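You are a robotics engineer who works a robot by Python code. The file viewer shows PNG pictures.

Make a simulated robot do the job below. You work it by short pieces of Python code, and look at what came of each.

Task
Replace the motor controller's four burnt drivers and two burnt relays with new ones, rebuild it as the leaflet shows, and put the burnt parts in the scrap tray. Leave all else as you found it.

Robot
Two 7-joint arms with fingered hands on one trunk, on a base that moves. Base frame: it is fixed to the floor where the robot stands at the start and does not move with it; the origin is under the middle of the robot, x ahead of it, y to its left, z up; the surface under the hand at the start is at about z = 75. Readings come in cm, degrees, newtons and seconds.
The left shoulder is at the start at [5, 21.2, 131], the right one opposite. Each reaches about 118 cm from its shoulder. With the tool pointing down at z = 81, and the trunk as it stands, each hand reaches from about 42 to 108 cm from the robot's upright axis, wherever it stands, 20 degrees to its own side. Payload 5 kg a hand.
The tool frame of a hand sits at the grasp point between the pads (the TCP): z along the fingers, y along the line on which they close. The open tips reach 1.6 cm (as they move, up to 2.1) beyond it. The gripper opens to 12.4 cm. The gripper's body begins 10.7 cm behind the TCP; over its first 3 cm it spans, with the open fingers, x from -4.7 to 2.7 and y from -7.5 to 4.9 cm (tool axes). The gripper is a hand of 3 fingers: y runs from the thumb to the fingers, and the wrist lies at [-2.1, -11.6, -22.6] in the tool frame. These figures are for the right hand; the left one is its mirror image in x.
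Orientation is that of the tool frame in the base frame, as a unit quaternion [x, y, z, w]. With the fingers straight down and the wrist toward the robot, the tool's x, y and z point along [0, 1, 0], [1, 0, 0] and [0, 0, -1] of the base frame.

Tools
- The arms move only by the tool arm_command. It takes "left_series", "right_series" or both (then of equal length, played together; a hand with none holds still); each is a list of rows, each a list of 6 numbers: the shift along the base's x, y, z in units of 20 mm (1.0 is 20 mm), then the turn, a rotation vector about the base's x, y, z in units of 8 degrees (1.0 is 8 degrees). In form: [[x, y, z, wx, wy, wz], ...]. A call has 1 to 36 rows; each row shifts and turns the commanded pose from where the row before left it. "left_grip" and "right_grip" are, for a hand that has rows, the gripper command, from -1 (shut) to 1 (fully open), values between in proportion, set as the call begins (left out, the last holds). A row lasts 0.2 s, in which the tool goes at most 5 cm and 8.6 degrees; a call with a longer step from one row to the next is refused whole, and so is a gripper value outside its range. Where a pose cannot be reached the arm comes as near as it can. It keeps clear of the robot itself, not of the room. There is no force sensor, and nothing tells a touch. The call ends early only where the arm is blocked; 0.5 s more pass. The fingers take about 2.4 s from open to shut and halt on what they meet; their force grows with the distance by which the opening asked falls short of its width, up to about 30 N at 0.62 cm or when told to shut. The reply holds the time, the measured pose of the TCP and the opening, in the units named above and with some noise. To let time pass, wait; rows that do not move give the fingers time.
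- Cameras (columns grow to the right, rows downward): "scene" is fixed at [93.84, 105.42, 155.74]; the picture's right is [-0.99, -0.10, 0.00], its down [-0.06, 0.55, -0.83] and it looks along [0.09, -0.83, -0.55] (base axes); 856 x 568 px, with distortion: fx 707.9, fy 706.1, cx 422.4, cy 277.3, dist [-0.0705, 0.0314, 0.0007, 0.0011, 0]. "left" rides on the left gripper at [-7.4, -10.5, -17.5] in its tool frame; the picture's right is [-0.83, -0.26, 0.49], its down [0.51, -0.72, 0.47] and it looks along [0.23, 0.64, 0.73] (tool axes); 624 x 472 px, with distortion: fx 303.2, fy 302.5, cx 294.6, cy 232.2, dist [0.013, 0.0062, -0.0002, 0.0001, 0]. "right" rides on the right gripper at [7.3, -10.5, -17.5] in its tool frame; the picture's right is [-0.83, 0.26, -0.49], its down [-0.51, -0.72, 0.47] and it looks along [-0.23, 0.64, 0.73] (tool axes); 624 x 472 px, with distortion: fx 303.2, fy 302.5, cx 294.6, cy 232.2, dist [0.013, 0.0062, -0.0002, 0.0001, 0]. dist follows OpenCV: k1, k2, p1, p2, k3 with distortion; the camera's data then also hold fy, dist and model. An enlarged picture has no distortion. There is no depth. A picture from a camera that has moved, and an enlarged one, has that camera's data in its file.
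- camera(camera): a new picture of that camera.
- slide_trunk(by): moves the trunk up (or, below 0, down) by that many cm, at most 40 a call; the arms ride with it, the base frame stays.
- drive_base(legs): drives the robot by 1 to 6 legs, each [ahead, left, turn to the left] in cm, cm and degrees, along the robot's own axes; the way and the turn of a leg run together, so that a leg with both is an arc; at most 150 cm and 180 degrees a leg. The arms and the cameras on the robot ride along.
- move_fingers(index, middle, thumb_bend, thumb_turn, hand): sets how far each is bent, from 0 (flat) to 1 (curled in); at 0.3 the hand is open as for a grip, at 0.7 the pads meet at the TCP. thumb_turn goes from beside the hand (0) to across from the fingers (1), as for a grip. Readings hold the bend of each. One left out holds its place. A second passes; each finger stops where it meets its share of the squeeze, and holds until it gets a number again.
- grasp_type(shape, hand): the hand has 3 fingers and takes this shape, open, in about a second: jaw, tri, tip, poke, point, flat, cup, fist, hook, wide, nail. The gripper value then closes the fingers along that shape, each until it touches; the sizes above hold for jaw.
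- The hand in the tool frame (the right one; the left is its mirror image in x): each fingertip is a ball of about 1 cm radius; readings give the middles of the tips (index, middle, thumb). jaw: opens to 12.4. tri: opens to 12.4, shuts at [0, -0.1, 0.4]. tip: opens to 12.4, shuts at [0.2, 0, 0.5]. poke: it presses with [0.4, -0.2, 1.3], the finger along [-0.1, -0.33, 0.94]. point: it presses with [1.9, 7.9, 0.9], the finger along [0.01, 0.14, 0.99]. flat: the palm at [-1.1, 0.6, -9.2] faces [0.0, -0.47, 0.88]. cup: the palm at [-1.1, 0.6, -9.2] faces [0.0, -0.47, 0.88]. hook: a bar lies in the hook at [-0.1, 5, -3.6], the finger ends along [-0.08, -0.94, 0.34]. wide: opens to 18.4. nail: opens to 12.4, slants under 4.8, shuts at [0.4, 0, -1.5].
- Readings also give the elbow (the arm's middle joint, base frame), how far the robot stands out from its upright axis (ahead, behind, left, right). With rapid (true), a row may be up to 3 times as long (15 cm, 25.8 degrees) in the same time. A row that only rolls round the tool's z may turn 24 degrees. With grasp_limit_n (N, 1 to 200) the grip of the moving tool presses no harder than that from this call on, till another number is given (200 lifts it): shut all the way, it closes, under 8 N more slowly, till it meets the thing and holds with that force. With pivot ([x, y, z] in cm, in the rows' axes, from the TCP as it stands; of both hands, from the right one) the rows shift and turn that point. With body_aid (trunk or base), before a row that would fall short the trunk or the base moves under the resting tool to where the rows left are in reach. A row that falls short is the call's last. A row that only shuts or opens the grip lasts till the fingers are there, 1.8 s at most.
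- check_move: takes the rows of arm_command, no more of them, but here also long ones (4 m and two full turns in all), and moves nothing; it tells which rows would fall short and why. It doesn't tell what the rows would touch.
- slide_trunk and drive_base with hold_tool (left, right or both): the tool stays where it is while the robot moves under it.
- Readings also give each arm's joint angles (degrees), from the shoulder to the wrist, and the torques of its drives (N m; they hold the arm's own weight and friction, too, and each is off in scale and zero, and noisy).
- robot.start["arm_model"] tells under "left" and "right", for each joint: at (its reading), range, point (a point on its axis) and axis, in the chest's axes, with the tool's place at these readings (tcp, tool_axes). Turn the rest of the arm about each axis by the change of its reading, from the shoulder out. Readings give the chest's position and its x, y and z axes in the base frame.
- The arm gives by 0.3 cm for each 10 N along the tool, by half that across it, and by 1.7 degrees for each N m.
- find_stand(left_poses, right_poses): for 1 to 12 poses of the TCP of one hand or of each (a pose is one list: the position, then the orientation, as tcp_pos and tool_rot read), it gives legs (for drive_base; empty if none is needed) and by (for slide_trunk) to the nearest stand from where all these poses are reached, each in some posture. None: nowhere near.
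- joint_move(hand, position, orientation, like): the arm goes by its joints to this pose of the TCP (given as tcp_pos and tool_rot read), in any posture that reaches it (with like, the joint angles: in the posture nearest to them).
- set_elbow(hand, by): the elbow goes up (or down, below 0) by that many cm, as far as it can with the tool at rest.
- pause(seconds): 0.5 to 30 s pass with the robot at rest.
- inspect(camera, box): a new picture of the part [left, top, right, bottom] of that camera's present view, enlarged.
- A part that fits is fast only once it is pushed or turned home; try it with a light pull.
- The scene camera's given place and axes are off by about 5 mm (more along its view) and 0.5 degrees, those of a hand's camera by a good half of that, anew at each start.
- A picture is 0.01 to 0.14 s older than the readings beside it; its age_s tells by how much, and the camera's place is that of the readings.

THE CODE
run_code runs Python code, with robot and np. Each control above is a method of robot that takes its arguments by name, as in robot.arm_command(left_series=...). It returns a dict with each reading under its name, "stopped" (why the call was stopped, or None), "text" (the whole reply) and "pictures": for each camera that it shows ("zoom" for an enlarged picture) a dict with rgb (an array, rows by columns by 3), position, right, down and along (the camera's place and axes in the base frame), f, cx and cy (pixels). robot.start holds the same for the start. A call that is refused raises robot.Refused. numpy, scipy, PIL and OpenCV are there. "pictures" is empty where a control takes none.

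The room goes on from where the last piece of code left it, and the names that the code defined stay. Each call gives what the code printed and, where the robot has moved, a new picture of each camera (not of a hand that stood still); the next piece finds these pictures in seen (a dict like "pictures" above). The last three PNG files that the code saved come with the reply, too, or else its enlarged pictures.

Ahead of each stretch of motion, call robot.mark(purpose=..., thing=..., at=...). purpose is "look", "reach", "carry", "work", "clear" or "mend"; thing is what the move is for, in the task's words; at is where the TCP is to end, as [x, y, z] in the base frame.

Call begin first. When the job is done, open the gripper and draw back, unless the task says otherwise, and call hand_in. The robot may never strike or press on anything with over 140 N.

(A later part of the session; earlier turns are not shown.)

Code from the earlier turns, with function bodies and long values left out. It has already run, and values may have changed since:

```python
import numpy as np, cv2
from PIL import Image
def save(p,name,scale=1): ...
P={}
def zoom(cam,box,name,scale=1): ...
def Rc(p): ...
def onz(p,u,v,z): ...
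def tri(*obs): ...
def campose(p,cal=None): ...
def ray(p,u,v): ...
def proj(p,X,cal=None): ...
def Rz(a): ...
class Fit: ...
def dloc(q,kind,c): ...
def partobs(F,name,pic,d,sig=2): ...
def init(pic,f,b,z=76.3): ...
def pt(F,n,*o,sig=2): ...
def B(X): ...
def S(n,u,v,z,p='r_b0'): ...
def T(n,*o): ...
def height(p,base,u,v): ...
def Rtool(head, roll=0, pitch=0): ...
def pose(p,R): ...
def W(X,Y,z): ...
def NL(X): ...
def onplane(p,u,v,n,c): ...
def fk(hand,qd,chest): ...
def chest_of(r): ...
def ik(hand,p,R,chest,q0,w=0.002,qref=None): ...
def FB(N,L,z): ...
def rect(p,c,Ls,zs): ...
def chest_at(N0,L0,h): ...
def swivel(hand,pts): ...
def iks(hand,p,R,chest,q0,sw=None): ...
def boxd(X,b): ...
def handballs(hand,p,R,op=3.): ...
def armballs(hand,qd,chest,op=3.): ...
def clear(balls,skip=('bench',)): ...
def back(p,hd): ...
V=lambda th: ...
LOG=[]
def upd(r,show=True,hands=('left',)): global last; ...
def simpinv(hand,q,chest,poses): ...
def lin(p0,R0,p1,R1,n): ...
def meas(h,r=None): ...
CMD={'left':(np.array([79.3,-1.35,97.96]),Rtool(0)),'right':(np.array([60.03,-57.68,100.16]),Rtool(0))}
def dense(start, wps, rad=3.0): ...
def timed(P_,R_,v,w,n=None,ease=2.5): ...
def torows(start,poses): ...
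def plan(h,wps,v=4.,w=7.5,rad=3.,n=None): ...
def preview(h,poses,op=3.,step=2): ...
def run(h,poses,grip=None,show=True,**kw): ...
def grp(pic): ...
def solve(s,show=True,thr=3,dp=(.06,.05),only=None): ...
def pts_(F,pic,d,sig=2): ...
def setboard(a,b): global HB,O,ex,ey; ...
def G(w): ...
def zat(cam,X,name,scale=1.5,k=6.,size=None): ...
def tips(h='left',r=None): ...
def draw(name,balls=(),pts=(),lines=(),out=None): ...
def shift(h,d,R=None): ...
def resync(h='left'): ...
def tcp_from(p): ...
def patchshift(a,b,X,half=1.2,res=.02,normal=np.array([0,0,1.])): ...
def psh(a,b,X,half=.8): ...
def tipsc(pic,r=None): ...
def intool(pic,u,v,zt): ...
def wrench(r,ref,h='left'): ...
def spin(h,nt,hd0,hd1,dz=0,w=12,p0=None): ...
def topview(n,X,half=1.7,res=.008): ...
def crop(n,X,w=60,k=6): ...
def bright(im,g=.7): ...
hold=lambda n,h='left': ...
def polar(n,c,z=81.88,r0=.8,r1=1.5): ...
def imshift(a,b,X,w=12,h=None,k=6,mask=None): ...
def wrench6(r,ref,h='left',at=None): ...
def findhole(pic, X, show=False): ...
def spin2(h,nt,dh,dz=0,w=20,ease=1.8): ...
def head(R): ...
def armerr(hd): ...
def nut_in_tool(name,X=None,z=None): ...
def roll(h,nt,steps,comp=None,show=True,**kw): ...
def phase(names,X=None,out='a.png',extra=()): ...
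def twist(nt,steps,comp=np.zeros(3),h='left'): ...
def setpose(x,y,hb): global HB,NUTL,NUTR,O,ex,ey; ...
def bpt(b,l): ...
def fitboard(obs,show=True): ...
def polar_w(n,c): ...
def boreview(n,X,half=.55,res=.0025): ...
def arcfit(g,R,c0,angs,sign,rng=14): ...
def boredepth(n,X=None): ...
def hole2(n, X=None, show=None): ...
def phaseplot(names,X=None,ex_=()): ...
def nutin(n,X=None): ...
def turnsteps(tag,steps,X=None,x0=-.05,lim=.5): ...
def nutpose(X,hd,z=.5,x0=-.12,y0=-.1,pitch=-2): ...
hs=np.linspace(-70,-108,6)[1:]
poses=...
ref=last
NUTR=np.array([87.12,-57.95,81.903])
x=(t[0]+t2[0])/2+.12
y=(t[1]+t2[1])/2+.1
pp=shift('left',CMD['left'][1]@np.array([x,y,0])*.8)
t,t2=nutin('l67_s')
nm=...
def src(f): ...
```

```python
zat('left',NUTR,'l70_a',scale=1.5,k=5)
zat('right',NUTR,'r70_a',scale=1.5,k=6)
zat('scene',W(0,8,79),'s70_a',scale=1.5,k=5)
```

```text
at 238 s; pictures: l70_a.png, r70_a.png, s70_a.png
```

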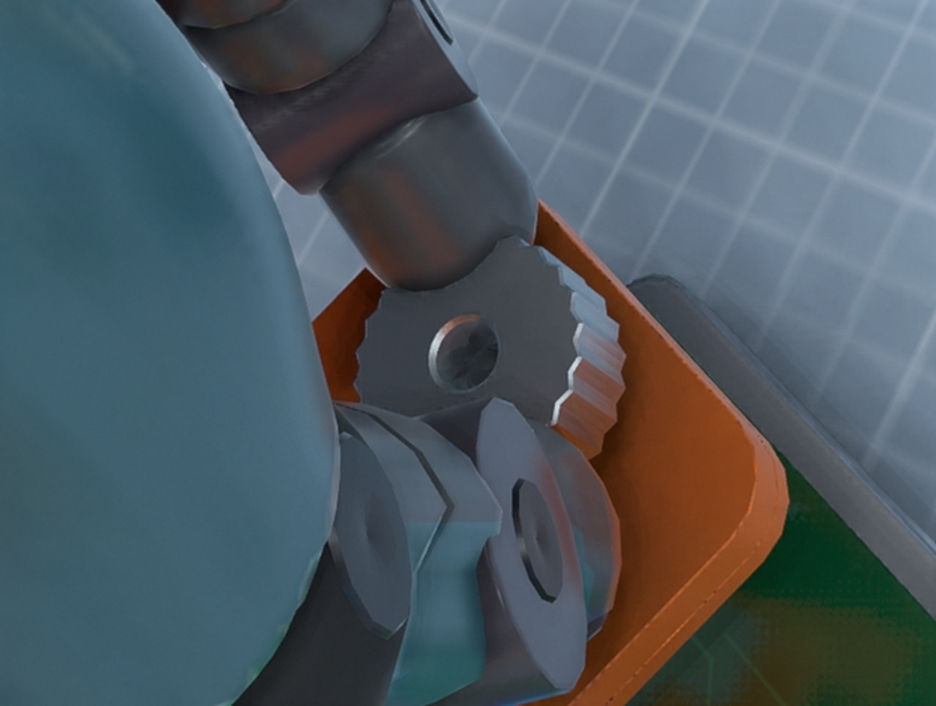

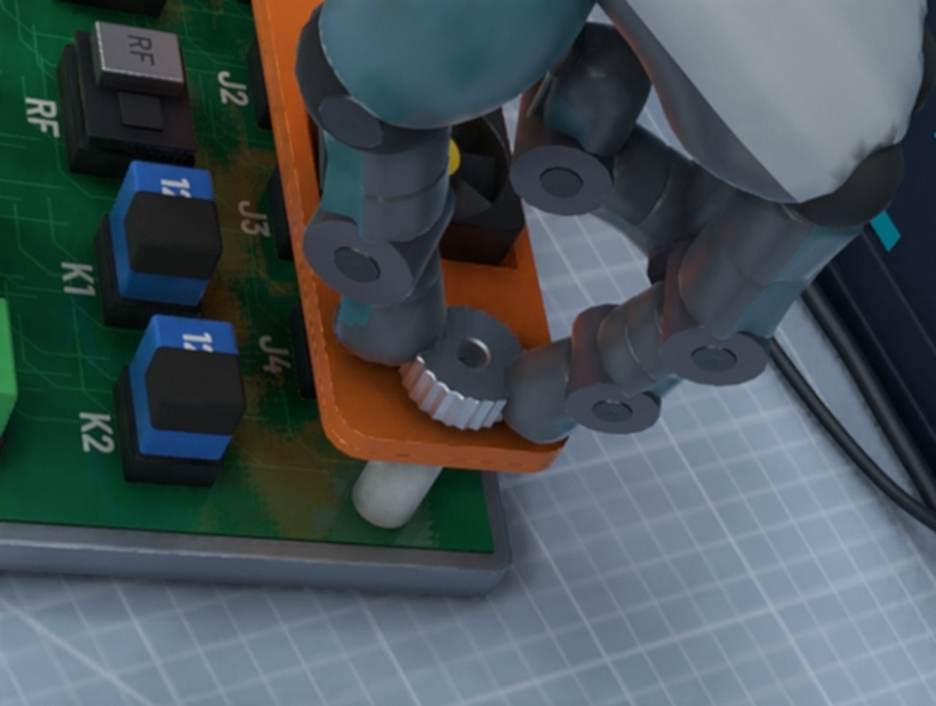

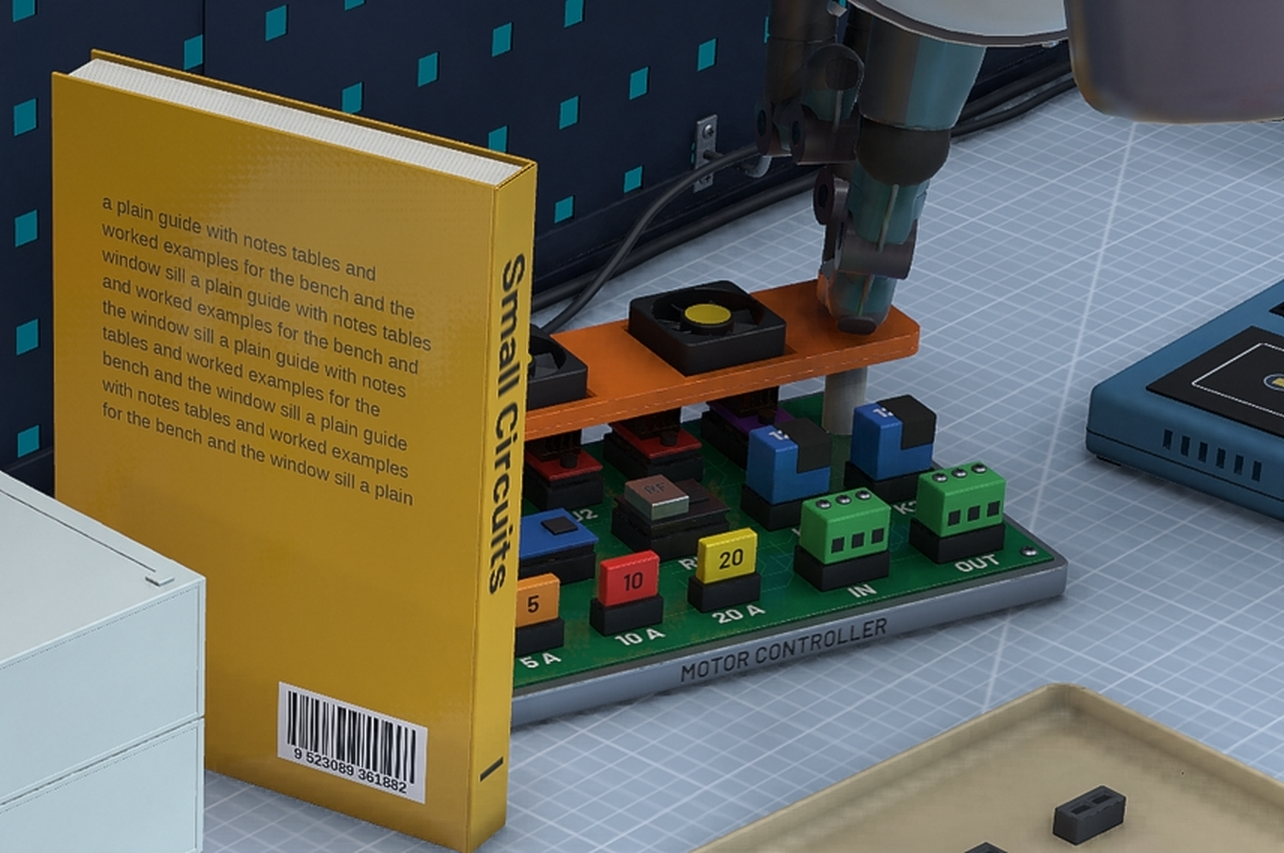

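```python
robot.mark(purpose='work',thing='right thumb nut',at=[87.28,-58.06,82.45])
names=turnsteps('l71',[10,10,10])
print(names)
phaseplot(['l70_a']+['l71_%d'%i for i in range(3)])
print(wrench(last,ref))
```

```text
err [-0.07  0.07  0.27] [ 0.   0.  -0.1] 
239.1 [87.32, -58.04, 82.44] 1.11 [[-0.31, 1.54, 0.49], [1.22, -0.31, -7.11], [0.2, -1.83, 0.34]]
   nut in tool: cam [-0.13 -0.12  0.41] readings [-0.15 -0.16  0.54]
  err [0.37 0.41 0.27] [-0.3  -0.2  -0.09] 
240.0 [87.75, -57.69, 82.44] 0.89 [[-0.32, 1.53, 0.6], [1.22, -0.31, -7.11], [0.17, -1.6, 0.35]]
   nut in tool: cam [-0.52 -0.03  0.61] readings [-0.67 -0.12  0.54]
['l71_0', 'l71_1']
Traceback (most recent call last):
  File "code79", line 18, in phaseplot
    h=hole2(n,X); im=bright(polar(n,h,r0=.9,r1=1.5),.6).copy(); cv2.putText(im,n,(5,20),0,.6,(255,255,0),2); rows.append(im)
  File "code79", line 3, in hole2
    X=NUTR if X is None else X; h=findhole(n,X); res=.005
                                  ~~~~~~~~^^^^^
  File "code49", line 3, in findhole
    tv=cv2.cvtColor(topview(pic,X,.9,.01),cv2.COLOR_RGB2GRAY).astype(np.float32); gx,gy=cv2.Sobel(cv2.GaussianBlur(tv,(0,0),1.5),-1,1,0),cv2.Sobel(cv2.GaussianBlur(tv,(0,0),1.5),-1,0,1)
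                    ~~~~~~~^^^^^^^^^^^^^^
  File "code35", line 3, in topview
    p=dict(P[n],scale=1); uv=proj(p,pts).astype(np.float32)
           ~^^^
KeyError: 'l71_2'
at 240 s; pictures: scene, left, l71_0.png, l71_1.png
```

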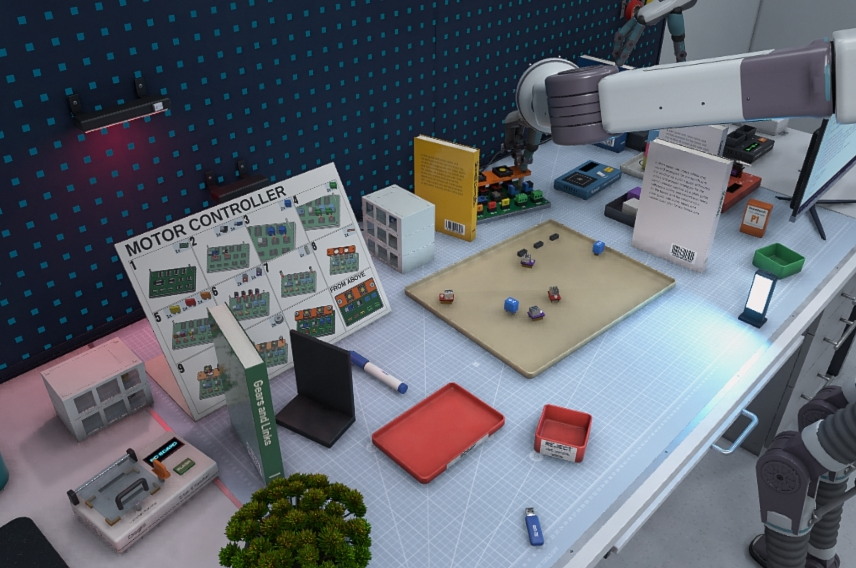

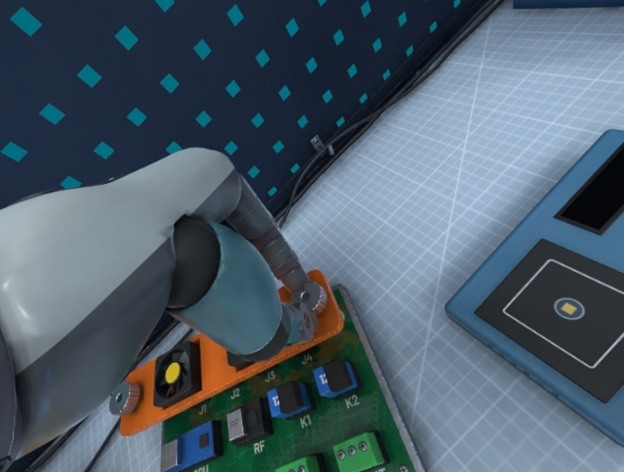

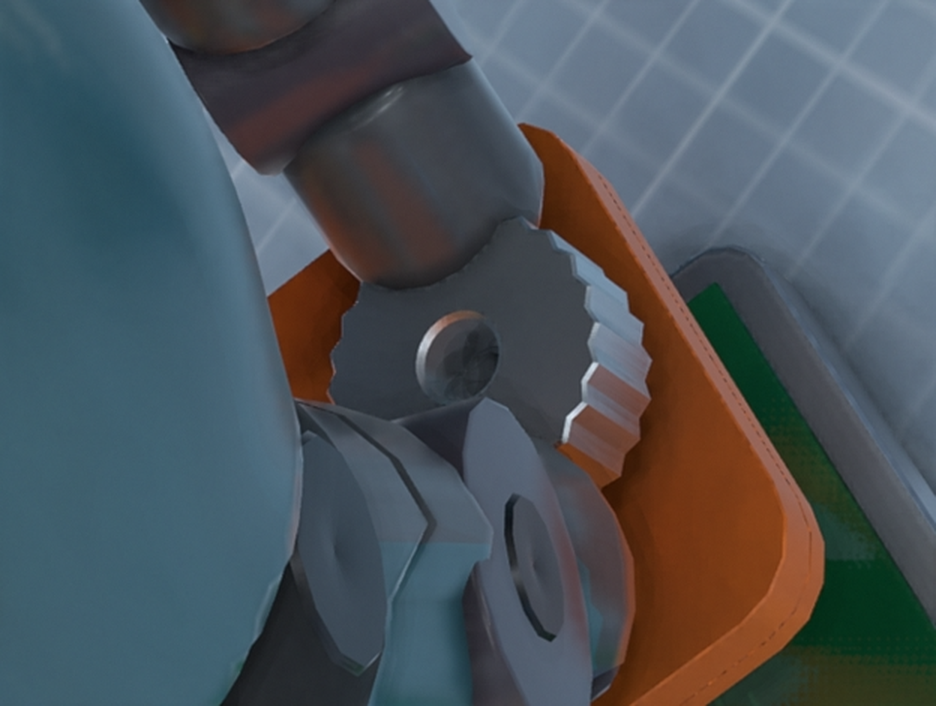

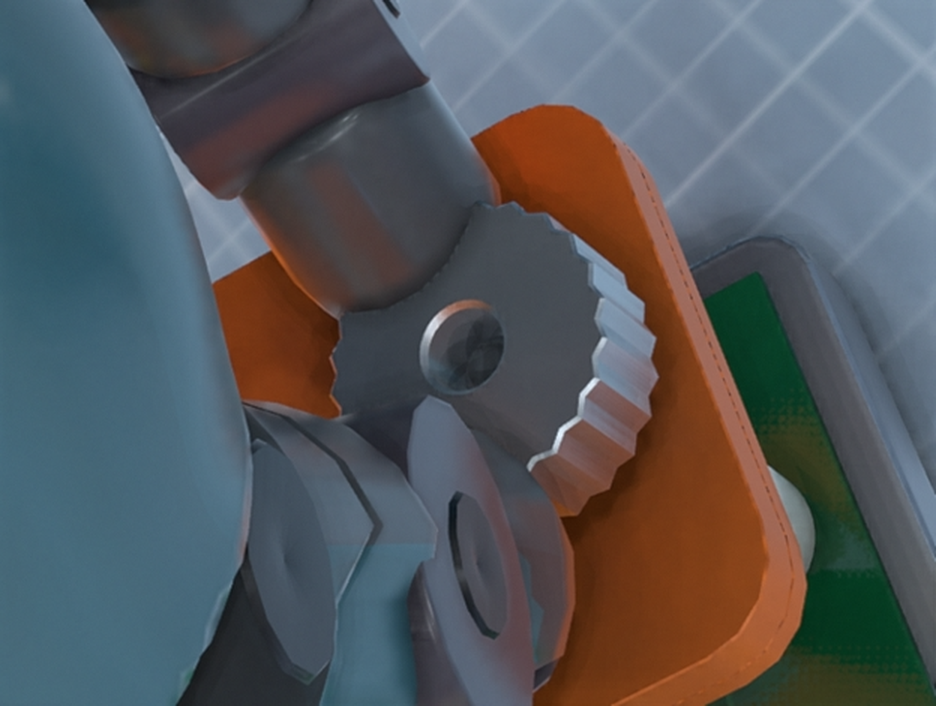

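```python
phaseplot(['l67_3','l71_0','l71_1'])
print(wrench(last,ref)); print(wrench6(last,ref))
print(last['text'])
```

```text
(array([-1.799, -7.562, -9.439]), array([-3.166,  0.464,  2.746,  0.007, -0.109, -0.116, -0.02 ]))
(array([-1.77, -7.1 , -8.75, -0.02,  0.03, -0.02]), array([0.44, 0.75, 0.54, 0.13, 0.11, 0.07]), array([-3.6 ,  0.25,  2.52, -0.  , -0.1 , -0.1 , -0.02]))
t: 240.0
left_tcp_pos: [87.75, -57.69, 82.44]
left_tool_rot: [0.962, 0.275, 0.001, 0.003]
left_grip_width: 0.89
left_shape: tip
left_bend: [0.65, 1.0, 0.67, 1.0]
left_fingertips: [[-0.32, 1.53, 0.6], [1.22, -0.31, -7.11], [0.17, -1.6, 0.35]]
left_joint angles: [92.6, 21.9, -93.2, 69.5, 50.5, -46.1, 46.8]
left_joint torques: [45.37, -3.19, 15.41, 6.34, 1.02, 0.47, 0.2]
left_elbow: [80.32, -4.2, 116.62]
right_tcp_pos: [59.01, -64.6, 106.96]
right_tool_rot: [0.718, 0.696, 0.0, -0.001]
right_grip_width: 12.36
right_shape: jaw
right_bend: [0.3, 0.3, 0.3, 0.97]
right_fingertips: [[0.93, 7.11, 0.36], [-1.53, 7.14, 0.54], [-0.08, -7.23, 0.22]]
right_joint angles: [-45.8, 122.3, 57.1, 106.5, 94.8, -38.1, 6.8]
right_joint torques: [41.45, 11.16, 24.17, -4.6, 0.07, 0.4, -0.35]
right_elbow: [4.63, -64.72, 140.7]
left joints allow a turn about the tool's z of: [80.0, -100.0]
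trunk travel left (down, up): [-49.6, 6.8]
robot x, y, heading: [20.21, 0.93, -41.3]
stands out: [95.3, 26.0, 44.1, 69.3]
chest position: [22.73, -0.96, 131.49]
chest axes: [[0.7048, -0.6201, -0.3445], [0.6604, 0.7509, -0.0005], [0.259, -0.2272, 0.9388]]
at 240 s; pictures: a.png
```

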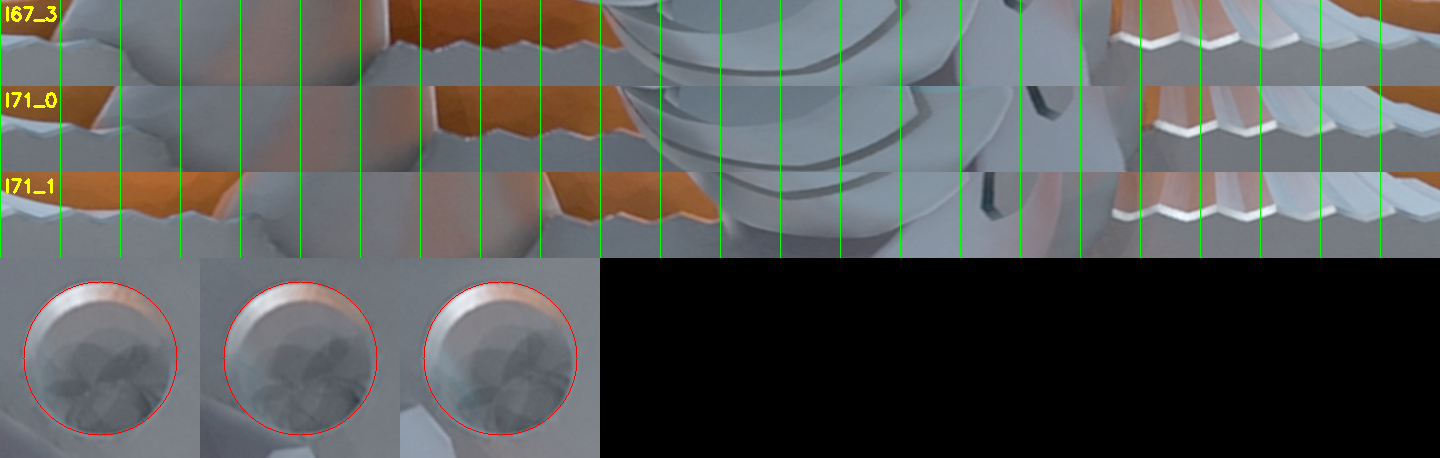

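```python
print(type(LOG),len(LOG),type(LOG[0]))
e=LOG[-1]
print(e.keys() if isinstance(e,dict) else e)
```

```text
<class 'list'> 176 <class 'dict'>
dict_keys(['stopped', 'text', 't', 'left_tcp_pos', 'left_tool_rot', 'left_grip_width', 'left_shape', 'left_bend', 'left_fingertips', 'left_joint angles', 'left_joint torques', 'left_elbow', 'right_tcp_pos', 'right_tool_rot', 'right_grip_width', 'right_shape', 'right_bend', 'right_fingertips', 'right_joint angles', 'right_joint torques', 'right_elbow', "left joints allow a turn about the tool's z of", 'trunk travel left (down, up)', 'robot x, y, heading', 'stands out', 'chest position', 'chest axes'])
at 240 s; pictures: none, as the robot has not moved
```

```python
from scipy.spatial.transform import Rotation as Rot
for i,e in enumerate(LOG):
    p=np.array(e['left_tcp_pos'])
    if p[2]>86: continue
    R=Rot.from_quat(e['left_tool_rot']).as_matrix()
    hd=np.degrees(np.arctan2(R[1,1],R[0,1]))
    ft=np.array(e['left_fingertips'])
    zi=(p+R@ft[0])[2]; zt=(p+R@ft[2])[2]
    print(i,e['t'],e['left_shape'][:4],np.round(p,2).tolist(),'hd%.0f'%hd,'w',e['left_grip_width'],'I',ft[0].tolist(),'T',ft[2].tolist(),'zi%.2f zt%.2f'%(zi,zt),'q1 %.0f'%e['left_joint torques'][0])
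```

```text
.56 I [-1.3, 1.27, 0.59] T [0.12, -1.71, 0.44] zi82.27 zt82.50 q1 50
107 150.1 tri [87.32, -58.01, 82.93] hd21 w 0.56 I [-1.3, 1.27, 0.59] T [0.12, -1.62, 0.42] zi82.31 zt82.55 q1 52
108 155.4 tri [87.82, -58.11, 84.99] hd-105 w 3.57 I [-1.23, 2.87, 0.48] T [0.09, -2.88, 0.42] zi84.47 zt84.61 q1 54
109 156.3 tip [87.83, -58.11, 85.0] hd-105 w 11.12 I [-0.13, 7.04, 0.32] T [-0.02, -7.08, 0.22] zi84.57 zt84.89 q1 54
110 160.9 tip [87.6, -58.16, 82.27] hd-105 w 3.5 I [-0.09, 2.57, 0.49] T [-0.01, -2.83, 0.37] zi81.74 zt81.94 q1 53
111 162.7 tip [87.74, -58.0, 82.46] hd-105 w 2.3 I [-0.17, 2.64, 0.44] T [0.0, -1.63, 0.41] zi81.98 zt82.08 q1 49
112 164.0 tip [87.56, -57.99, 82.48] hd-100 w 1.96 I [-0.13, 1.87, 0.42] T [0.1, -1.46, 0.29] zi82.04 zt82.21 q1 49
113 164.9 tip [87.51, -57.97, 82.47] hd-95 w 1.93 I [-0.13, 1.87, 0.42] T [0.1, -1.46, 0.29] zi82.02 zt82.21 q1 49
114 165.6 tip [87.56, -57.99, 82.49] hd-90 w 1.95 I [-0.13, 1.87, 0.42] T [0.1, -1.46, 0.29] zi82.05 zt82.22 q1 49
115 166.4 tip [87.49, -58.0, 82.36] hd-85 w 1.95 I [-0.28, 1.77, 0.45] T [0.1, -1.46, 0.29] zi81.88 zt82.09 q1 50
116 167.0 tip [87.56, -57.95, 82.39] hd-80 w 1.95 I [-0.28, 1.77, 0.45] T [0.1, -1.46, 0.29] zi81.91 zt82.13 q1 50
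117 167.7 tip [87.84, -57.99, 82.3] hd-75 w 1.93 I [-0.28, 1.77, 0.45] T [0.1, -1.46, 0.29] zi81.83 zt82.03 q1 48
118 168.9 tip [87.86, -57.61, 82.38] hd-55 w 1.9 I [-0.28, 1.77, 0.45] T [0.47, -1.42, 0.22] zi81.90 zt82.19 q1 50
119 170.0 tip [87.87, -57.67, 82.29] hd-35 w 1.39 I [-0.3, 1.6, 0.42] T [0.79, -1.16, 0.18] zi81.85 zt82.13 q1 51
120 173.1 tip [87.44, -57.86, 82.44] hd22 w 3.34 I [-0.18, 2.58, 0.54] T [0.0, -2.88, 0.44] zi81.86 zt82.05 q1 51
121 175.4 tip [87.44, -57.93, 82.53] hd22 w 1.11 I [-0.26, 1.5, 0.5] T [-0.02, -1.66, 0.41] zi82.01 zt82.15 q1 52
122 176.5 tip [87.58, -58.06, 82.54] hd2 w 1.15 I [-0.26, 1.5, 0.5] T [-0.02, -1.72, 0.4] zi82.02 zt82.16 q1 51
123 177.4 tip [87.71, -57.93, 82.45] hd-18 w 1.15 I [-0.26, 1.5, 0.5] T [-0.02, -1.72, 0.4] zi81.92 zt82.08 q1 48
124 178.5 tip [87.61, -58.08, 82.37] hd-38 w 1.18 I [-0.26, 1.5, 0.5] T [-0.02, -1.72, 0.4] zi81.85 zt81.99 q1 50
125 179.7 tip [88.07, -57.93, 82.46] hd-58 w 1.0 I [-0.3, 1.45, 0.5] T [0.25, -1.71, 0.3] zi81.94 zt82.18 q1 48
126 180.8 tip [88.32, -58.08, 82.5] hd-78 w 0.99 I [-0.3, 1.45, 0.5] T [0.38, -1.36, 0.24] zi81.98 zt82.28 q1 47
127 182.8 tip [87.76, -58.25, 82.4] hd-78 w 3.04 I [-0.2, 2.42, 0.49] T [-0.01, -2.76, 0.29] zi81.88 zt82.15 q1 53
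128 184.9 tip [87.65, -58.14, 82.42] hd-78 w 1.67 I [-0.25, 1.71, 0.39] T [0.15, -1.45, 0.25] zi82.01 zt82.19 q1 51
129 185.6 tip [87.61, -58.12, 82.46] hd-78 w 1.64 I [-0.25, 1.71, 0.39] T [0.17, -1.5, 0.24] zi82.04 zt82.24 q1 55
130 186.3 tip [87.65, -58.01, 82.6] hd-78 w 1.63 I [-0.25, 1.71, 0.39] T [0.17, -1.5, 0.24] zi82.18 zt82.38 q1 58
131 187.0 tip [87.45, -58.16, 83.24] hd-68 w 1.27 I [-0.4, 1.29, 0.33] T [0.2, -0.88, 0.16] zi82.89 zt83.09 q1 49
132 187.8 tip [87.64, -58.07, 83.19] hd-58 w 1.28 I [-0.42, 1.23, 0.26] T [0.2, -0.88, 0.16] zi82.91 zt83.04 q1 49
133 188.6 tip [87.72, -57.97, 83.31] hd-48 w 1.31 I [-0.42, 1.23, 0.26] T [0.2, -0.88, 0.16] zi83.04 zt83.16 q1 47
134 189.3 tip [87.77, -57.96, 83.33] hd-38 w 1.31 I [-0.4, 1.13, 0.25] T [0.26, -0.96, 0.21] zi83.06 zt83.14 q1 48
135 190.1 tip [87.7, -57.95, 83.36] hd-28 w 1.31 I [-0.4, 1.13, 0.25] T [0.39, -0.99, 0.19] zi83.09 zt83.18 q1 48
136 190.8 tip [87.77, -58.05, 83.33] hd-18 w 1.3 I [-0.4, 1.13, 0.25] T [0.67, -0.87, 0.15] zi83.07 zt83.18 q1 49
137 193.6 tip [87.68, -58.28, 82.3] hd-80 w 3.15 I [-0.04, 2.57, 0.64] T [-0.03, -2.71, 0.36] zi81.62 zt81.98 q1 54
138 195.5 tip [87.61, -57.93, 82.5] hd-80 w 1.5 I [-0.19, 2.47, 0.51] T [0.08, -1.6, 0.45] zi81.96 zt82.07 q1 48
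139 196.5 tip [88.19, -57.65, 82.4] hd-70 w 1.3 I [-0.32, 1.65, 0.45] T [0.57, -0.86, 0.27] zi81.92 zt82.15 q1 49
140 198.3 tip [87.23, -58.13, 82.45] hd-72 w 2.85 I [-0.18, 2.55, 0.45] T [0.02, -2.58, 0.34] zi82.11 zt81.99 q1 51
141 200.6 tip [86.89, -58.44, 82.56] hd-72 w 0.61 I [-0.41, 1.07, 0.58] T [-0.31, -1.58, 0.32] zi82.03 zt82.17 q1 52
142 201.4 tip [86.76, -58.61, 82.52] hd-67 w 0.57 I [-0.35, 0.87, 0.47] T [-0.43, -1.4, 0.29] zi82.09 zt82.17 q1 53
143 204.8 tip [87.87, -58.09, 82.56] hd-105 w 3.0 I [-0.2, 2.43, 0.57] T [-0.01, -2.68, 0.41] zi82.09 zt82.04 q1 55
144 206.8 tip [87.64, -58.21, 82.58] hd-105 w 1.52 I [-0.34, 1.6, 0.48] T [-0.02, -1.83, 0.26] zi82.16 zt82.25 q1 54
145 207.6 tip [87.51, -58.17, 82.58] hd-95 w 1.41 I [-0.34, 1.6, 0.48] T [-0.02, -1.64, 0.24] zi82.16 zt82.28 q1 53
146 208.4 tip [87.49, -58.09, 82.54] hd-85 w 1.49 I [-0.34, 1.6, 0.48] T [0.12, -1.84, 0.25] zi82.12 zt82.23 q1 55
147 209.3 tip [87.73, -58.17, 82.57] hd-75 w 1.4 I [-0.26, 1.59, 0.47] T [0.12, -1.84, 0.25] zi82.16 zt82.25 q1 52
148 210.2 tip [87.63, -58.19, 82.49] hd-65 w 1.38 I [-0.25, 1.49, 0.46] T [-0.02, -1.88, 0.37] zi82.08 zt82.05 q1 53
149 211.0 tip [87.62, -58.19, 82.47] hd-55 w 1.29 I [-0.35, 1.45, 0.47] T [0.18, -1.85, 0.3] zi82.05 zt82.10 q1 53
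150 212.0 tip [87.39, -58.23, 82.5] hd-45 w 1.37 I [-0.36, 1.53, 0.55] T [-0.16, -1.8, 0.37] zi82.00 zt82.07 q1 51
151 212.9 tip [87.67, -58.11, 82.54] hd-35 w 1.31 I [-0.36, 1.53, 0.55] T [-0.12, -1.85, 0.37] zi82.05 zt82.11 q1 52
152 213.8 tip [87.75, -58.06, 82.56] hd-25 w 1.2 I [-0.27, 1.57, 0.59] T [-0.01, -1.85, 0.44] zi82.04 zt82.05 q1 51
153 214.9 tip [87.7, -57.88, 82.5] hd-15 w 1.11 I [-0.35, 1.35, 0.5] T [0.22, -1.7, 0.3] zi82.05 zt82.13 q1 52
154 215.7 tip [87.61, -58.01, 82.51] hd-5 w 1.12 I [-0.35, 1.35, 0.5] T [0.44, -1.71, 0.35] zi82.05 zt82.10 q1 53
155 216.6 tip [87.52, -58.15, 82.49] hd5 w 1.05 I [-0.3, 1.61, 0.46] T [0.27, -1.9, 0.42] zi82.09 zt82.00 q1 54
156 217.4 tip [87.71, -58.17, 82.52] hd15 w 1.04 I [-0.34, 1.48, 0.6] T [0.03, -1.99, 0.38] zi81.97 zt82.07 q1 51
157 222.5 tip [87.71, -58.27, 82.41] hd-100 w 2.84 I [-0.22, 2.39, 0.69] T [-0.01, -2.59, 0.31] zi81.80 zt82.01 q1 54
158 224.6 tip [87.7, -58.31, 82.45] hd-100 w 1.16 I [-0.16, 1.51, 0.59] T [0.0, -1.95, 0.3] zi81.92 zt82.08 q1 53
159 225.5 tip [87.76, -58.26, 82.43] hd-100 w 1.23 I [-0.41, 1.4, 0.54] T [-0.11, -1.8, 0.32] zi81.94 zt82.05 q1 52
160 226.2 tip [87.71, -58.23, 82.42] hd-95 w 1.21 I [-0.36, 1.44, 0.61] T [0.02, -1.83, 0.32] zi81.87 zt82.03 q1 53
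161 226.8 tip [87.62, -58.29, 82.4] hd-90 w 1.21 I [-0.44, 1.39, 0.48] T [0.05, -1.83, 0.36] zi81.98 zt81.97 q1 52
162 227.6 tip [87.59, -58.32, 82.42] hd-80 w 1.17 I [-0.4, 1.18, 0.54] T [0.27, -1.72, 0.35] zi81.93 zt82.00 q1 54
163 228.3 tip [87.59, -58.35, 82.39] hd-71 w 1.14 I [-0.49, 1.35, 0.55] T [0.53, -1.73, 0.22] zi81.89 zt82.11 q1 52
164 228.9 tip [87.84, -58.17, 82.48] hd-70 w 1.13 I [-0.33, 1.44, 0.65] T [0.11, -1.82, 0.34] zi81.88 zt82.07 q1 48
165 229.6 tip [88.84, -58.0, 82.5] hd-70 w 0.95 I [-0.31, 0.86, 0.41] T [0.29, -0.4, -0.22] zi82.12 zt82.70 q1 38
166 232.1 tip [87.53, -58.26, 82.64] hd-108 w 3.06 I [-0.13, 2.43, 0.47] T [0.0, -2.58, 0.27] zi82.18 zt82.36 q1 55
167 232.6 tip [87.03, -58.28, 82.61] hd-108 w 3.06 I [-0.13, 2.43, 0.47] T [0.0, -2.58, 0.27] zi82.14 zt82.34 q1 54
168 234.5 tip [87.41, -58.02, 82.54] hd-108 w 2.2 I [-0.22, 2.01, 0.56] T [0.04, -2.11, 0.33] zi81.98 zt82.21 q1 54
169 235.0 tip [87.28, -58.21, 82.4] hd-108 w 2.32 I [-0.28, 1.97, 0.45] T [0.04, -2.11, 0.33] zi81.95 zt82.07 q1 50
170 235.7 tip [87.57, -57.97, 82.42] hd-103 w 2.0 I [-0.31, 1.6, 0.45] T [0.04, -1.7, 0.3] zi81.97 zt82.12 q1 50
171 236.4 tip [87.21, -57.94, 82.38] hd-98 w 1.64 I [-0.36, 1.65, 0.54] T [0.04, -1.7, 0.3] zi81.84 zt82.08 q1 51
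172 237.3 tip [87.14, -57.98, 82.42] hd-88 w 1.49 I [-0.19, 1.61, 0.41] T [0.19, -1.81, 0.37] zi82.00 zt82.06 q1 49
173 238.2 tip [87.28, -58.06, 82.45] hd-78 w 1.36 I [-0.31, 1.64, 0.53] T [0.19, -1.81, 0.37] zi81.93 zt82.07 q1 50
174 239.1 tip [87.32, -58.04, 82.44] hd-68 w 1.11 I [-0.31, 1.54, 0.49] T [0.2, -1.83, 0.34] zi81.95 zt82.10 q1 48
175 240.0 tip [87.75, -57.69, 82.44] hd-58 w 0.89 I [-0.32, 1.53, 0.6] T [0.17, -1.6, 0.35] zi81.85 zt82.08 q1 45
at 240 s; pictures: none, as the robot has not moved
```

```python
for i,e in enumerate(LOG[:108]):
    p=np.array(e['left_tcp_pos'])
    if p[2]>86.5: continue
    R=Rot.from_quat(e['left_tool_rot']).as_matrix()
    hd=np.degrees(np.arctan2(R[1,1],R[0,1]))
    ft=np.array(e['left_fingertips'])
    print(i,e['t'],e['left_shape'][:3],'%.1f %.1f %.2f'%tuple(p),'%.0f'%hd,'w',e['left_grip_width'],'I%.1f %.1f %.1f'%tuple(ft[0]),'T%.1f %.1f %.1f'%tuple(ft[2]),'q%.0f'%e['left_joint torques'][0])
```

```text
4 11.6 tri 89.1 -58.6 86.47 -100 w 3.81 I-1.2 2.8 0.5 T0.0 -3.1 0.4 q53
5 13.0 tri 89.0 -58.4 82.38 -100 w 3.69 I-1.2 2.8 0.5 T-0.0 -3.0 0.4 q50
6 25.2 tri 89.0 -58.4 82.53 -100 w 2.78 I-1.2 2.3 0.5 T-0.0 -2.1 0.3 q52
7 26.8 tri 89.0 -58.3 82.63 -100 w 1.9 I-1.2 1.9 0.3 T0.0 -1.7 0.3 q54
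8 29.2 tri 88.7 -58.1 82.55 -20 w 1.77 I-1.3 2.0 0.4 T-0.2 -1.8 0.3 q52
9 30.7 tri 88.7 -58.1 83.39 -20 w 1.51 I-1.1 1.3 0.2 T-0.2 -0.8 0.1 q50
10 33.1 tri 89.0 -58.5 82.39 -20 w 3.09 I-1.3 2.5 0.5 T-0.1 -2.6 0.3 q49
11 34.6 tri 89.0 -58.2 82.50 -20 w 0.17 I-1.2 1.1 0.6 T-0.0 -1.8 0.4 q41
12 35.7 tri 88.7 -58.5 82.88 -20 w 0.02 I-1.4 0.6 0.5 T0.1 -0.7 0.1 q45
13 39.1 tri 88.9 -58.3 85.09 -53 w 4.67 I-1.2 3.1 0.5 T0.0 -3.4 0.2 q49
14 40.0 nai 88.9 -58.3 85.06 -53 w 12.24 I-0.1 7.0 0.4 T0.1 -7.3 0.2 q50
15 42.3 nai 88.9 -58.3 85.05 -53 w 3.51 I-0.4 2.7 -1.4 T-0.2 -2.9 -1.5 q50
16 44.0 nai 89.3 -58.3 80.32 -53 w 3.16 I-0.4 2.7 -1.4 T-0.3 -2.6 -1.6 q47
17 45.3 nai 89.3 -58.3 80.37 -53 w 1.38 I-0.6 1.4 -1.4 T-0.1 -2.1 -1.6 q45
18 46.4 nai 89.4 -58.4 80.43 -53 w 0.97 I-0.6 1.3 -1.4 T-0.3 -1.8 -1.6 q54
19 47.2 nai 89.3 -58.4 80.59 -53 w 0.89 I-0.5 1.4 -1.4 T-0.3 -1.8 -1.6 q59
20 49.3 nai 89.5 -58.1 80.55 -31 w 0.98 I-0.6 1.1 -1.5 T-0.1 -1.9 -1.6 q50
21 50.6 nai 89.6 -58.0 80.77 -31 w 0.78 I-0.6 1.2 -1.4 T-0.1 -1.9 -1.6 q64
22 51.8 nai 89.5 -58.1 80.56 -31 w 0.88 I-0.6 1.2 -1.4 T-0.1 -1.9 -1.7 q53
23 52.5 nai 89.6 -57.8 80.44 -31 w 0.85 I-0.8 1.1 -1.5 T-0.2 -1.8 -1.7 q55
24 53.9 nai 89.5 -57.5 80.52 -8 w 0.41 I-0.8 1.0 -1.5 T0.1 -1.7 -1.7 q57
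25 55.5 nai 89.2 -57.8 80.57 -9 w 3.87 I-0.3 2.9 -1.4 T-0.3 -3.0 -1.6 q49
26 58.9 nai 88.9 -58.3 85.19 -95 w 3.85 I-0.5 2.8 -1.4 T-0.3 -3.0 -1.7 q52
27 60.6 nai 89.0 -58.4 85.07 -95 w 3.85 I-0.5 2.8 -1.4 T-0.3 -3.0 -1.7 q53
28 61.5 tri 89.0 -58.4 85.05 -95 w 11.68 I-1.2 6.8 0.5 T-0.2 -7.1 0.3 q54
29 66.0 tri 89.0 -58.4 82.58 -95 w 3.05 I-1.1 2.5 0.5 T0.1 -2.6 0.3 q55
30 67.7 tri 89.0 -58.5 82.57 -95 w 1.09 I-1.3 1.4 0.5 T-0.0 -2.0 0.4 q52
31 69.8 tri 89.2 -57.9 83.11 17 w 0.39 I-1.2 0.6 0.3 T0.9 -0.7 -0.1 q44
32 71.1 tri 89.0 -58.6 82.50 17 w 3.18 I-1.2 2.5 0.4 T-0.1 -2.8 0.3 q49
33 74.9 tri 89.3 -58.7 84.80 -88 w 3.05 I-1.2 2.5 0.5 T-0.1 -2.7 0.4 q54
34 75.8 nai 89.3 -58.6 84.81 -88 w 12.38 I-0.2 7.0 0.4 T-0.0 -7.1 0.2 q53
35 80.7 nai 89.3 -58.7 80.30 -88 w 3.1 I-0.3 2.5 -1.6 T-0.2 -2.6 -1.6 q54
36 82.8 nai 89.4 -58.6 80.50 -88 w 0.96 I-0.4 1.3 -1.5 T-0.2 -2.0 -1.5 q59
37 84.2 nai 89.6 -57.6 80.62 -21 w 0.52 I-0.7 1.1 -1.4 T0.1 -1.9 -1.6 q57
38 85.5 nai 89.8 -58.6 80.52 -88 w 0.15 I-0.7 0.8 -1.4 T-0.2 -1.5 -1.6 q58
39 87.6 nai 89.3 -58.6 80.86 -88 w 4.71 I-0.4 3.2 -1.6 T-0.3 -3.4 -1.6 q53
40 89.1 nai 89.4 -58.7 85.40 -88 w 4.69 I-0.4 3.2 -1.6 T-0.2 -3.3 -1.8 q53
41 91.0 nai 87.8 -58.3 80.41 -88 w 3.25 I-0.4 2.7 -1.4 T-0.3 -2.7 -1.7 q53
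42 92.9 nai 87.8 -58.3 80.40 -88 w 1.92 I-0.5 1.7 -1.6 T-0.3 -2.2 -1.6 q53
43 93.6 nai 87.8 -58.3 80.41 -84 w 1.85 I-0.6 1.8 -1.4 T-0.2 -2.2 -1.7 q54
44 94.2 nai 87.8 -58.3 80.44 -80 w 1.84 I-0.6 1.8 -1.4 T-0.2 -2.2 -1.7 q54
45 94.7 nai 87.9 -58.2 80.45 -76 w 1.85 I-0.6 1.8 -1.4 T-0.2 -2.2 -1.7 q53
46 95.2 nai 88.2 -58.2 80.40 -72 w 1.79 I-0.5 1.7 -1.4 T-0.2 -2.2 -1.7 q51
47 98.5 nai 87.7 -58.1 84.98 -100 w 3.69 I-0.4 2.7 -1.4 T-0.3 -2.9 -1.6 q54
48 99.4 tri 87.7 -58.2 85.00 -100 w 11.37 I-1.1 6.7 0.5 T-0.1 -7.1 0.3 q54
49 104.4 tri 87.6 -58.0 82.43 -100 w 2.98 I-1.2 2.4 0.5 T0.0 -2.5 0.3 q54
50 105.3 tri 87.6 -58.2 82.31 -100 w 3.07 I-1.2 2.4 0.5 T0.0 -2.5 0.3 q48
51 108.1 tri 87.6 -58.0 82.36 -100 w 0.79 I-1.4 1.4 0.7 T0.0 -1.9 0.4 q48
52 108.8 tri 87.7 -57.8 82.59 -95 w 0.32 I-1.4 1.4 0.7 T0.1 -1.2 0.4 q44
53 109.6 tri 87.7 -57.9 82.68 -90 w 0.28 I-1.3 1.2 0.6 T0.4 -1.1 0.3 q43
54 110.3 tri 87.8 -57.9 82.66 -85 w 0.35 I-1.4 1.2 0.8 T0.2 -1.4 0.3 q42
55 111.0 tri 87.7 -57.9 82.64 -80 w 0.35 I-1.4 1.3 0.7 T0.4 -1.1 0.2 q41
56 111.7 tri 87.7 -58.0 82.65 -75 w 0.12 I-1.4 1.3 0.7 T0.5 -1.1 0.1 q42
57 112.3 tri 87.6 -58.0 82.65 -70 w 0.22 I-1.4 1.2 0.5 T0.5 -1.1 0.2 q42
58 113.0 tri 87.7 -58.0 82.63 -65 w 0.07 I-1.6 1.3 0.7 T0.3 -1.4 0.4 q41
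59 113.8 tri 87.5 -57.8 82.73 -60 w 0.03 I-1.6 1.3 0.7 T0.2 -1.2 0.3 q42
60 115.4 tri 87.6 -58.0 82.95 -18 w 0.02 I-1.4 1.1 0.8 T0.8 -0.6 0.0 q36
61 116.7 tri 87.3 -57.9 82.47 -18 w 3.0 I-1.2 2.7 0.5 T0.1 -2.9 0.4 q49
62 118.0 tri 87.2 -58.0 82.41 -18 w 1.15 I-1.2 1.4 0.5 T-0.1 -1.2 0.2 q51
63 118.7 tri 87.3 -57.9 82.48 -22 w 1.09 I-1.3 1.4 0.5 T-0.1 -1.5 0.3 q48
64 119.4 tri 87.4 -58.1 82.44 -26 w 1.1 I-1.3 1.4 0.5 T-0.2 -1.9 0.4 q46
65 120.2 tri 87.4 -58.1 82.48 -30 w 0.91 I-1.2 1.4 0.6 T-0.1 -1.7 0.3 q48
66 121.0 tri 87.6 -58.1 82.38 -34 w 0.97 I-1.2 1.4 0.6 T-0.0 -1.8 0.4 q46
67 121.8 tri 87.6 -58.0 82.42 -38 w 0.86 I-1.3 1.5 0.5 T-0.0 -1.9 0.4 q45
68 122.5 tri 87.5 -58.0 82.44 -33 w 0.94 I-1.3 1.4 0.5 T-0.0 -1.7 0.3 q46
69 123.2 tri 87.6 -58.2 82.51 -28 w 1.0 I-1.1 1.4 0.5 T-0.0 -1.7 0.3 q47
70 124.0 tri 87.5 -57.8 82.50 -23 w 0.69 I-1.3 1.4 0.5 T-0.0 -1.7 0.3 q48
71 124.9 tri 87.5 -57.8 82.52 -18 w 0.9 I-1.3 1.4 0.5 T0.1 -1.7 0.4 q47
72 125.6 tri 87.5 -57.9 82.36 -13 w 0.73 I-1.3 1.4 0.5 T0.2 -1.9 0.4 q47
73 126.5 tri 87.5 -57.9 82.35 -8 w 1.03 I-1.2 1.5 0.5 T0.1 -1.8 0.4 q47
74 127.3 tri 87.4 -57.9 82.55 -3 w 0.68 I-1.3 1.5 0.5 T0.3 -1.6 0.4 q48
75 127.9 tri 87.5 -58.0 82.50 -8 w 0.84 I-1.3 1.5 0.5 T0.1 -1.8 0.3 q50
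76 128.7 tri 87.6 -58.0 82.53 -13 w 0.98 I-1.3 1.5 0.5 T0.1 -1.8 0.3 q47
77 129.5 tri 87.6 -58.0 82.54 -18 w 0.79 I-1.2 1.4 0.5 T0.1 -1.8 0.3 q48
78 130.2 tri 87.7 -57.9 82.46 -23 w 0.94 I-1.3 1.5 0.6 T0.1 -1.8 0.3 q47
79 131.0 tri 87.6 -57.9 82.46 -28 w 0.85 I-1.2 1.5 0.5 T0.1 -1.8 0.3 q47
80 131.8 tri 87.7 -58.0 82.48 -33 w 0.76 I-1.3 1.4 0.6 T-0.0 -1.7 0.4 q45
81 132.6 tri 87.5 -58.0 82.45 -38 w 0.9 I-1.2 1.6 0.6 T0.0 -1.8 0.4 q48
82 133.3 tri 87.5 -58.0 82.45 -43 w 0.91 I-1.2 1.6 0.6 T0.1 -1.8 0.4 q47
83 134.1 tri 87.5 -58.0 82.43 -48 w 0.92 I-1.2 1.3 0.5 T0.1 -1.8 0.4 q49
84 134.8 tri 87.5 -57.9 82.45 -54 w 0.5 I-1.3 1.3 0.6 T-0.1 -1.5 0.5 q51
85 135.5 tri 87.7 -57.9 82.40 -60 w 0.51 I-1.3 1.4 0.5 T0.1 -1.7 0.4 q49
86 136.2 tri 87.7 -57.9 82.44 -66 w 0.55 I-1.2 1.4 0.6 T0.1 -1.7 0.4 q48
87 136.7 tri 87.8 -58.0 82.59 -72 w 0.55 I-1.3 1.5 0.6 T0.1 -1.7 0.4 q46
88 137.2 tri 87.7 -58.2 82.44 -78 w 0.55 I-1.4 1.4 0.6 T0.2 -1.8 0.4 q46
89 137.8 tri 87.7 -58.2 82.44 -84 w 0.55 I-1.3 1.4 0.6 T0.2 -1.8 0.4 q47
90 138.5 tri 87.6 -58.1 82.45 -90 w 0.55 I-1.3 1.4 0.6 T0.2 -1.9 0.4 q46
91 139.2 tri 87.7 -58.1 82.49 -96 w 0.55 I-1.3 1.5 0.6 T0.1 -1.7 0.4 q48
92 139.8 tri 87.9 -58.2 82.36 -102 w 0.54 I-1.3 1.5 0.6 T0.1 -1.7 0.3 q50
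93 140.4 tri 87.7 -58.1 82.42 -108 w 0.54 I-1.3 1.5 0.6 T0.1 -1.7 0.3 q51
94 141.0 tri 87.8 -58.1 82.41 -98 w 0.54 I-1.3 1.5 0.6 T0.1 -1.7 0.3 q49
95 141.8 tri 87.9 -58.1 82.62 -85 w 0.55 I-1.3 1.5 0.6 T0.3 -1.8 0.4 q46
96 142.4 tri 87.6 -58.0 82.48 -69 w 0.55 I-1.3 1.4 0.6 T0.1 -1.7 0.5 q48
97 143.0 tri 87.5 -58.0 82.49 -50 w 0.55 I-1.3 1.4 0.6 T0.1 -1.7 0.5 q46
98 143.6 tri 87.5 -57.9 82.51 -28 w 0.61 I-1.3 1.4 0.6 T0.1 -1.8 0.4 q45
99 144.3 tri 87.4 -58.0 82.53 -3 w 0.62 I-1.3 1.4 0.6 T0.1 -1.7 0.4 q46
100 145.4 tri 87.3 -58.0 82.50 -3 w 0.62 I-1.4 1.4 0.6 T0.0 -1.8 0.5 q46
101 146.1 tri 87.5 -58.0 82.47 -3 w 0.56 I-1.3 1.4 0.6 T0.2 -1.7 0.4 q52
102 146.7 tri 87.5 -58.0 82.64 -3 w 0.54 I-1.3 1.4 0.6 T0.2 -1.7 0.4 q56
103 147.7 tri 87.4 -58.1 82.72 -3 w 0.53 I-1.3 1.4 0.6 T0.2 -1.7 0.4 q57
104 148.2 tri 87.4 -57.9 82.81 2 w 0.53 I-1.3 1.4 0.6 T0.2 -1.7 0.4 q55
105 148.9 tri 87.3 -58.0 82.90 7 w 0.56 I-1.3 1.3 0.6 T0.1 -1.7 0.4 q51
106 149.5 tri 87.3 -58.0 82.89 14 w 0.56 I-1.3 1.3 0.6 T0.1 -1.7 0.4 q50
107 150.1 tri 87.3 -58.0 82.93 21 w 0.56 I-1.3 1.3 0.6 T0.1 -1.6 0.4 q52
at 240 s; pictures: none, as the robot has not moved
```

```python
import cv2
from PIL import Image
p,R=np.array(last['left_tcp_pos']),Rot.from_quat(last['left_tool_rot']).as_matrix()
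ft=np.array(last['left_fingertips'])
tips=[p+R@ft[0],p+R@ft[2]]
def ov(cam,name,half=110,sc=4):
    zat(cam,NUTR,name,scale=1,k=6)
    pic=dict(P[name],scale=1)
    c=np.array(proj(pic,np.array([NUTR])))[0]
    x0,y0=int(c[0]-half),int(c[1]-half*.75)
    im=cv2.resize(pic['rgb'][max(y0,0):y0+int(1.5*half),max(x0,0):x0+2*half],None,fx=sc,fy=sc,interpolation=cv2.INTER_CUBIC)
    im=(255*(im/255.)**.7).astype(np.uint8).copy()
    def pp(X): return ((np.array(proj(pic,np.atleast_2d(X)))-[max(x0,0),max(y0,0)]+.5)*sc).astype(np.int32)
    a=np.linspace(0,2*np.pi,60)
    for z,r,col in [(81.9,1.2,(255,255,0)),(80.85,1.2,(255,255,0)),(80.38,.6,(0,255,255))]:
        cv2.polylines(im,[pp(np.c_[NUTR[0]+r*np.cos(a),NUTR[1]+r*np.sin(a),z+0*a])],True,col,1)
    for t in tips:
        d=t-np.array(pic['position']); d/=np.linalg.norm(d); u=np.cross(d,[0,0,1]); u/=np.linalg.norm(u); v=np.cross(d,u)
        cv2.polylines(im,[pp(t+np.outer(np.cos(a),u)+np.outer(np.sin(a),v))],True,(0,255,0),1)
    Image.fromarray(im).save(name+'o.png')
ov('scene','s72',100,5); ov('right','r72',140,4); ov('left','l72',280,2)
```

```text
at 240 s; pictures: r72o.png, l72.png, l72o.png
```

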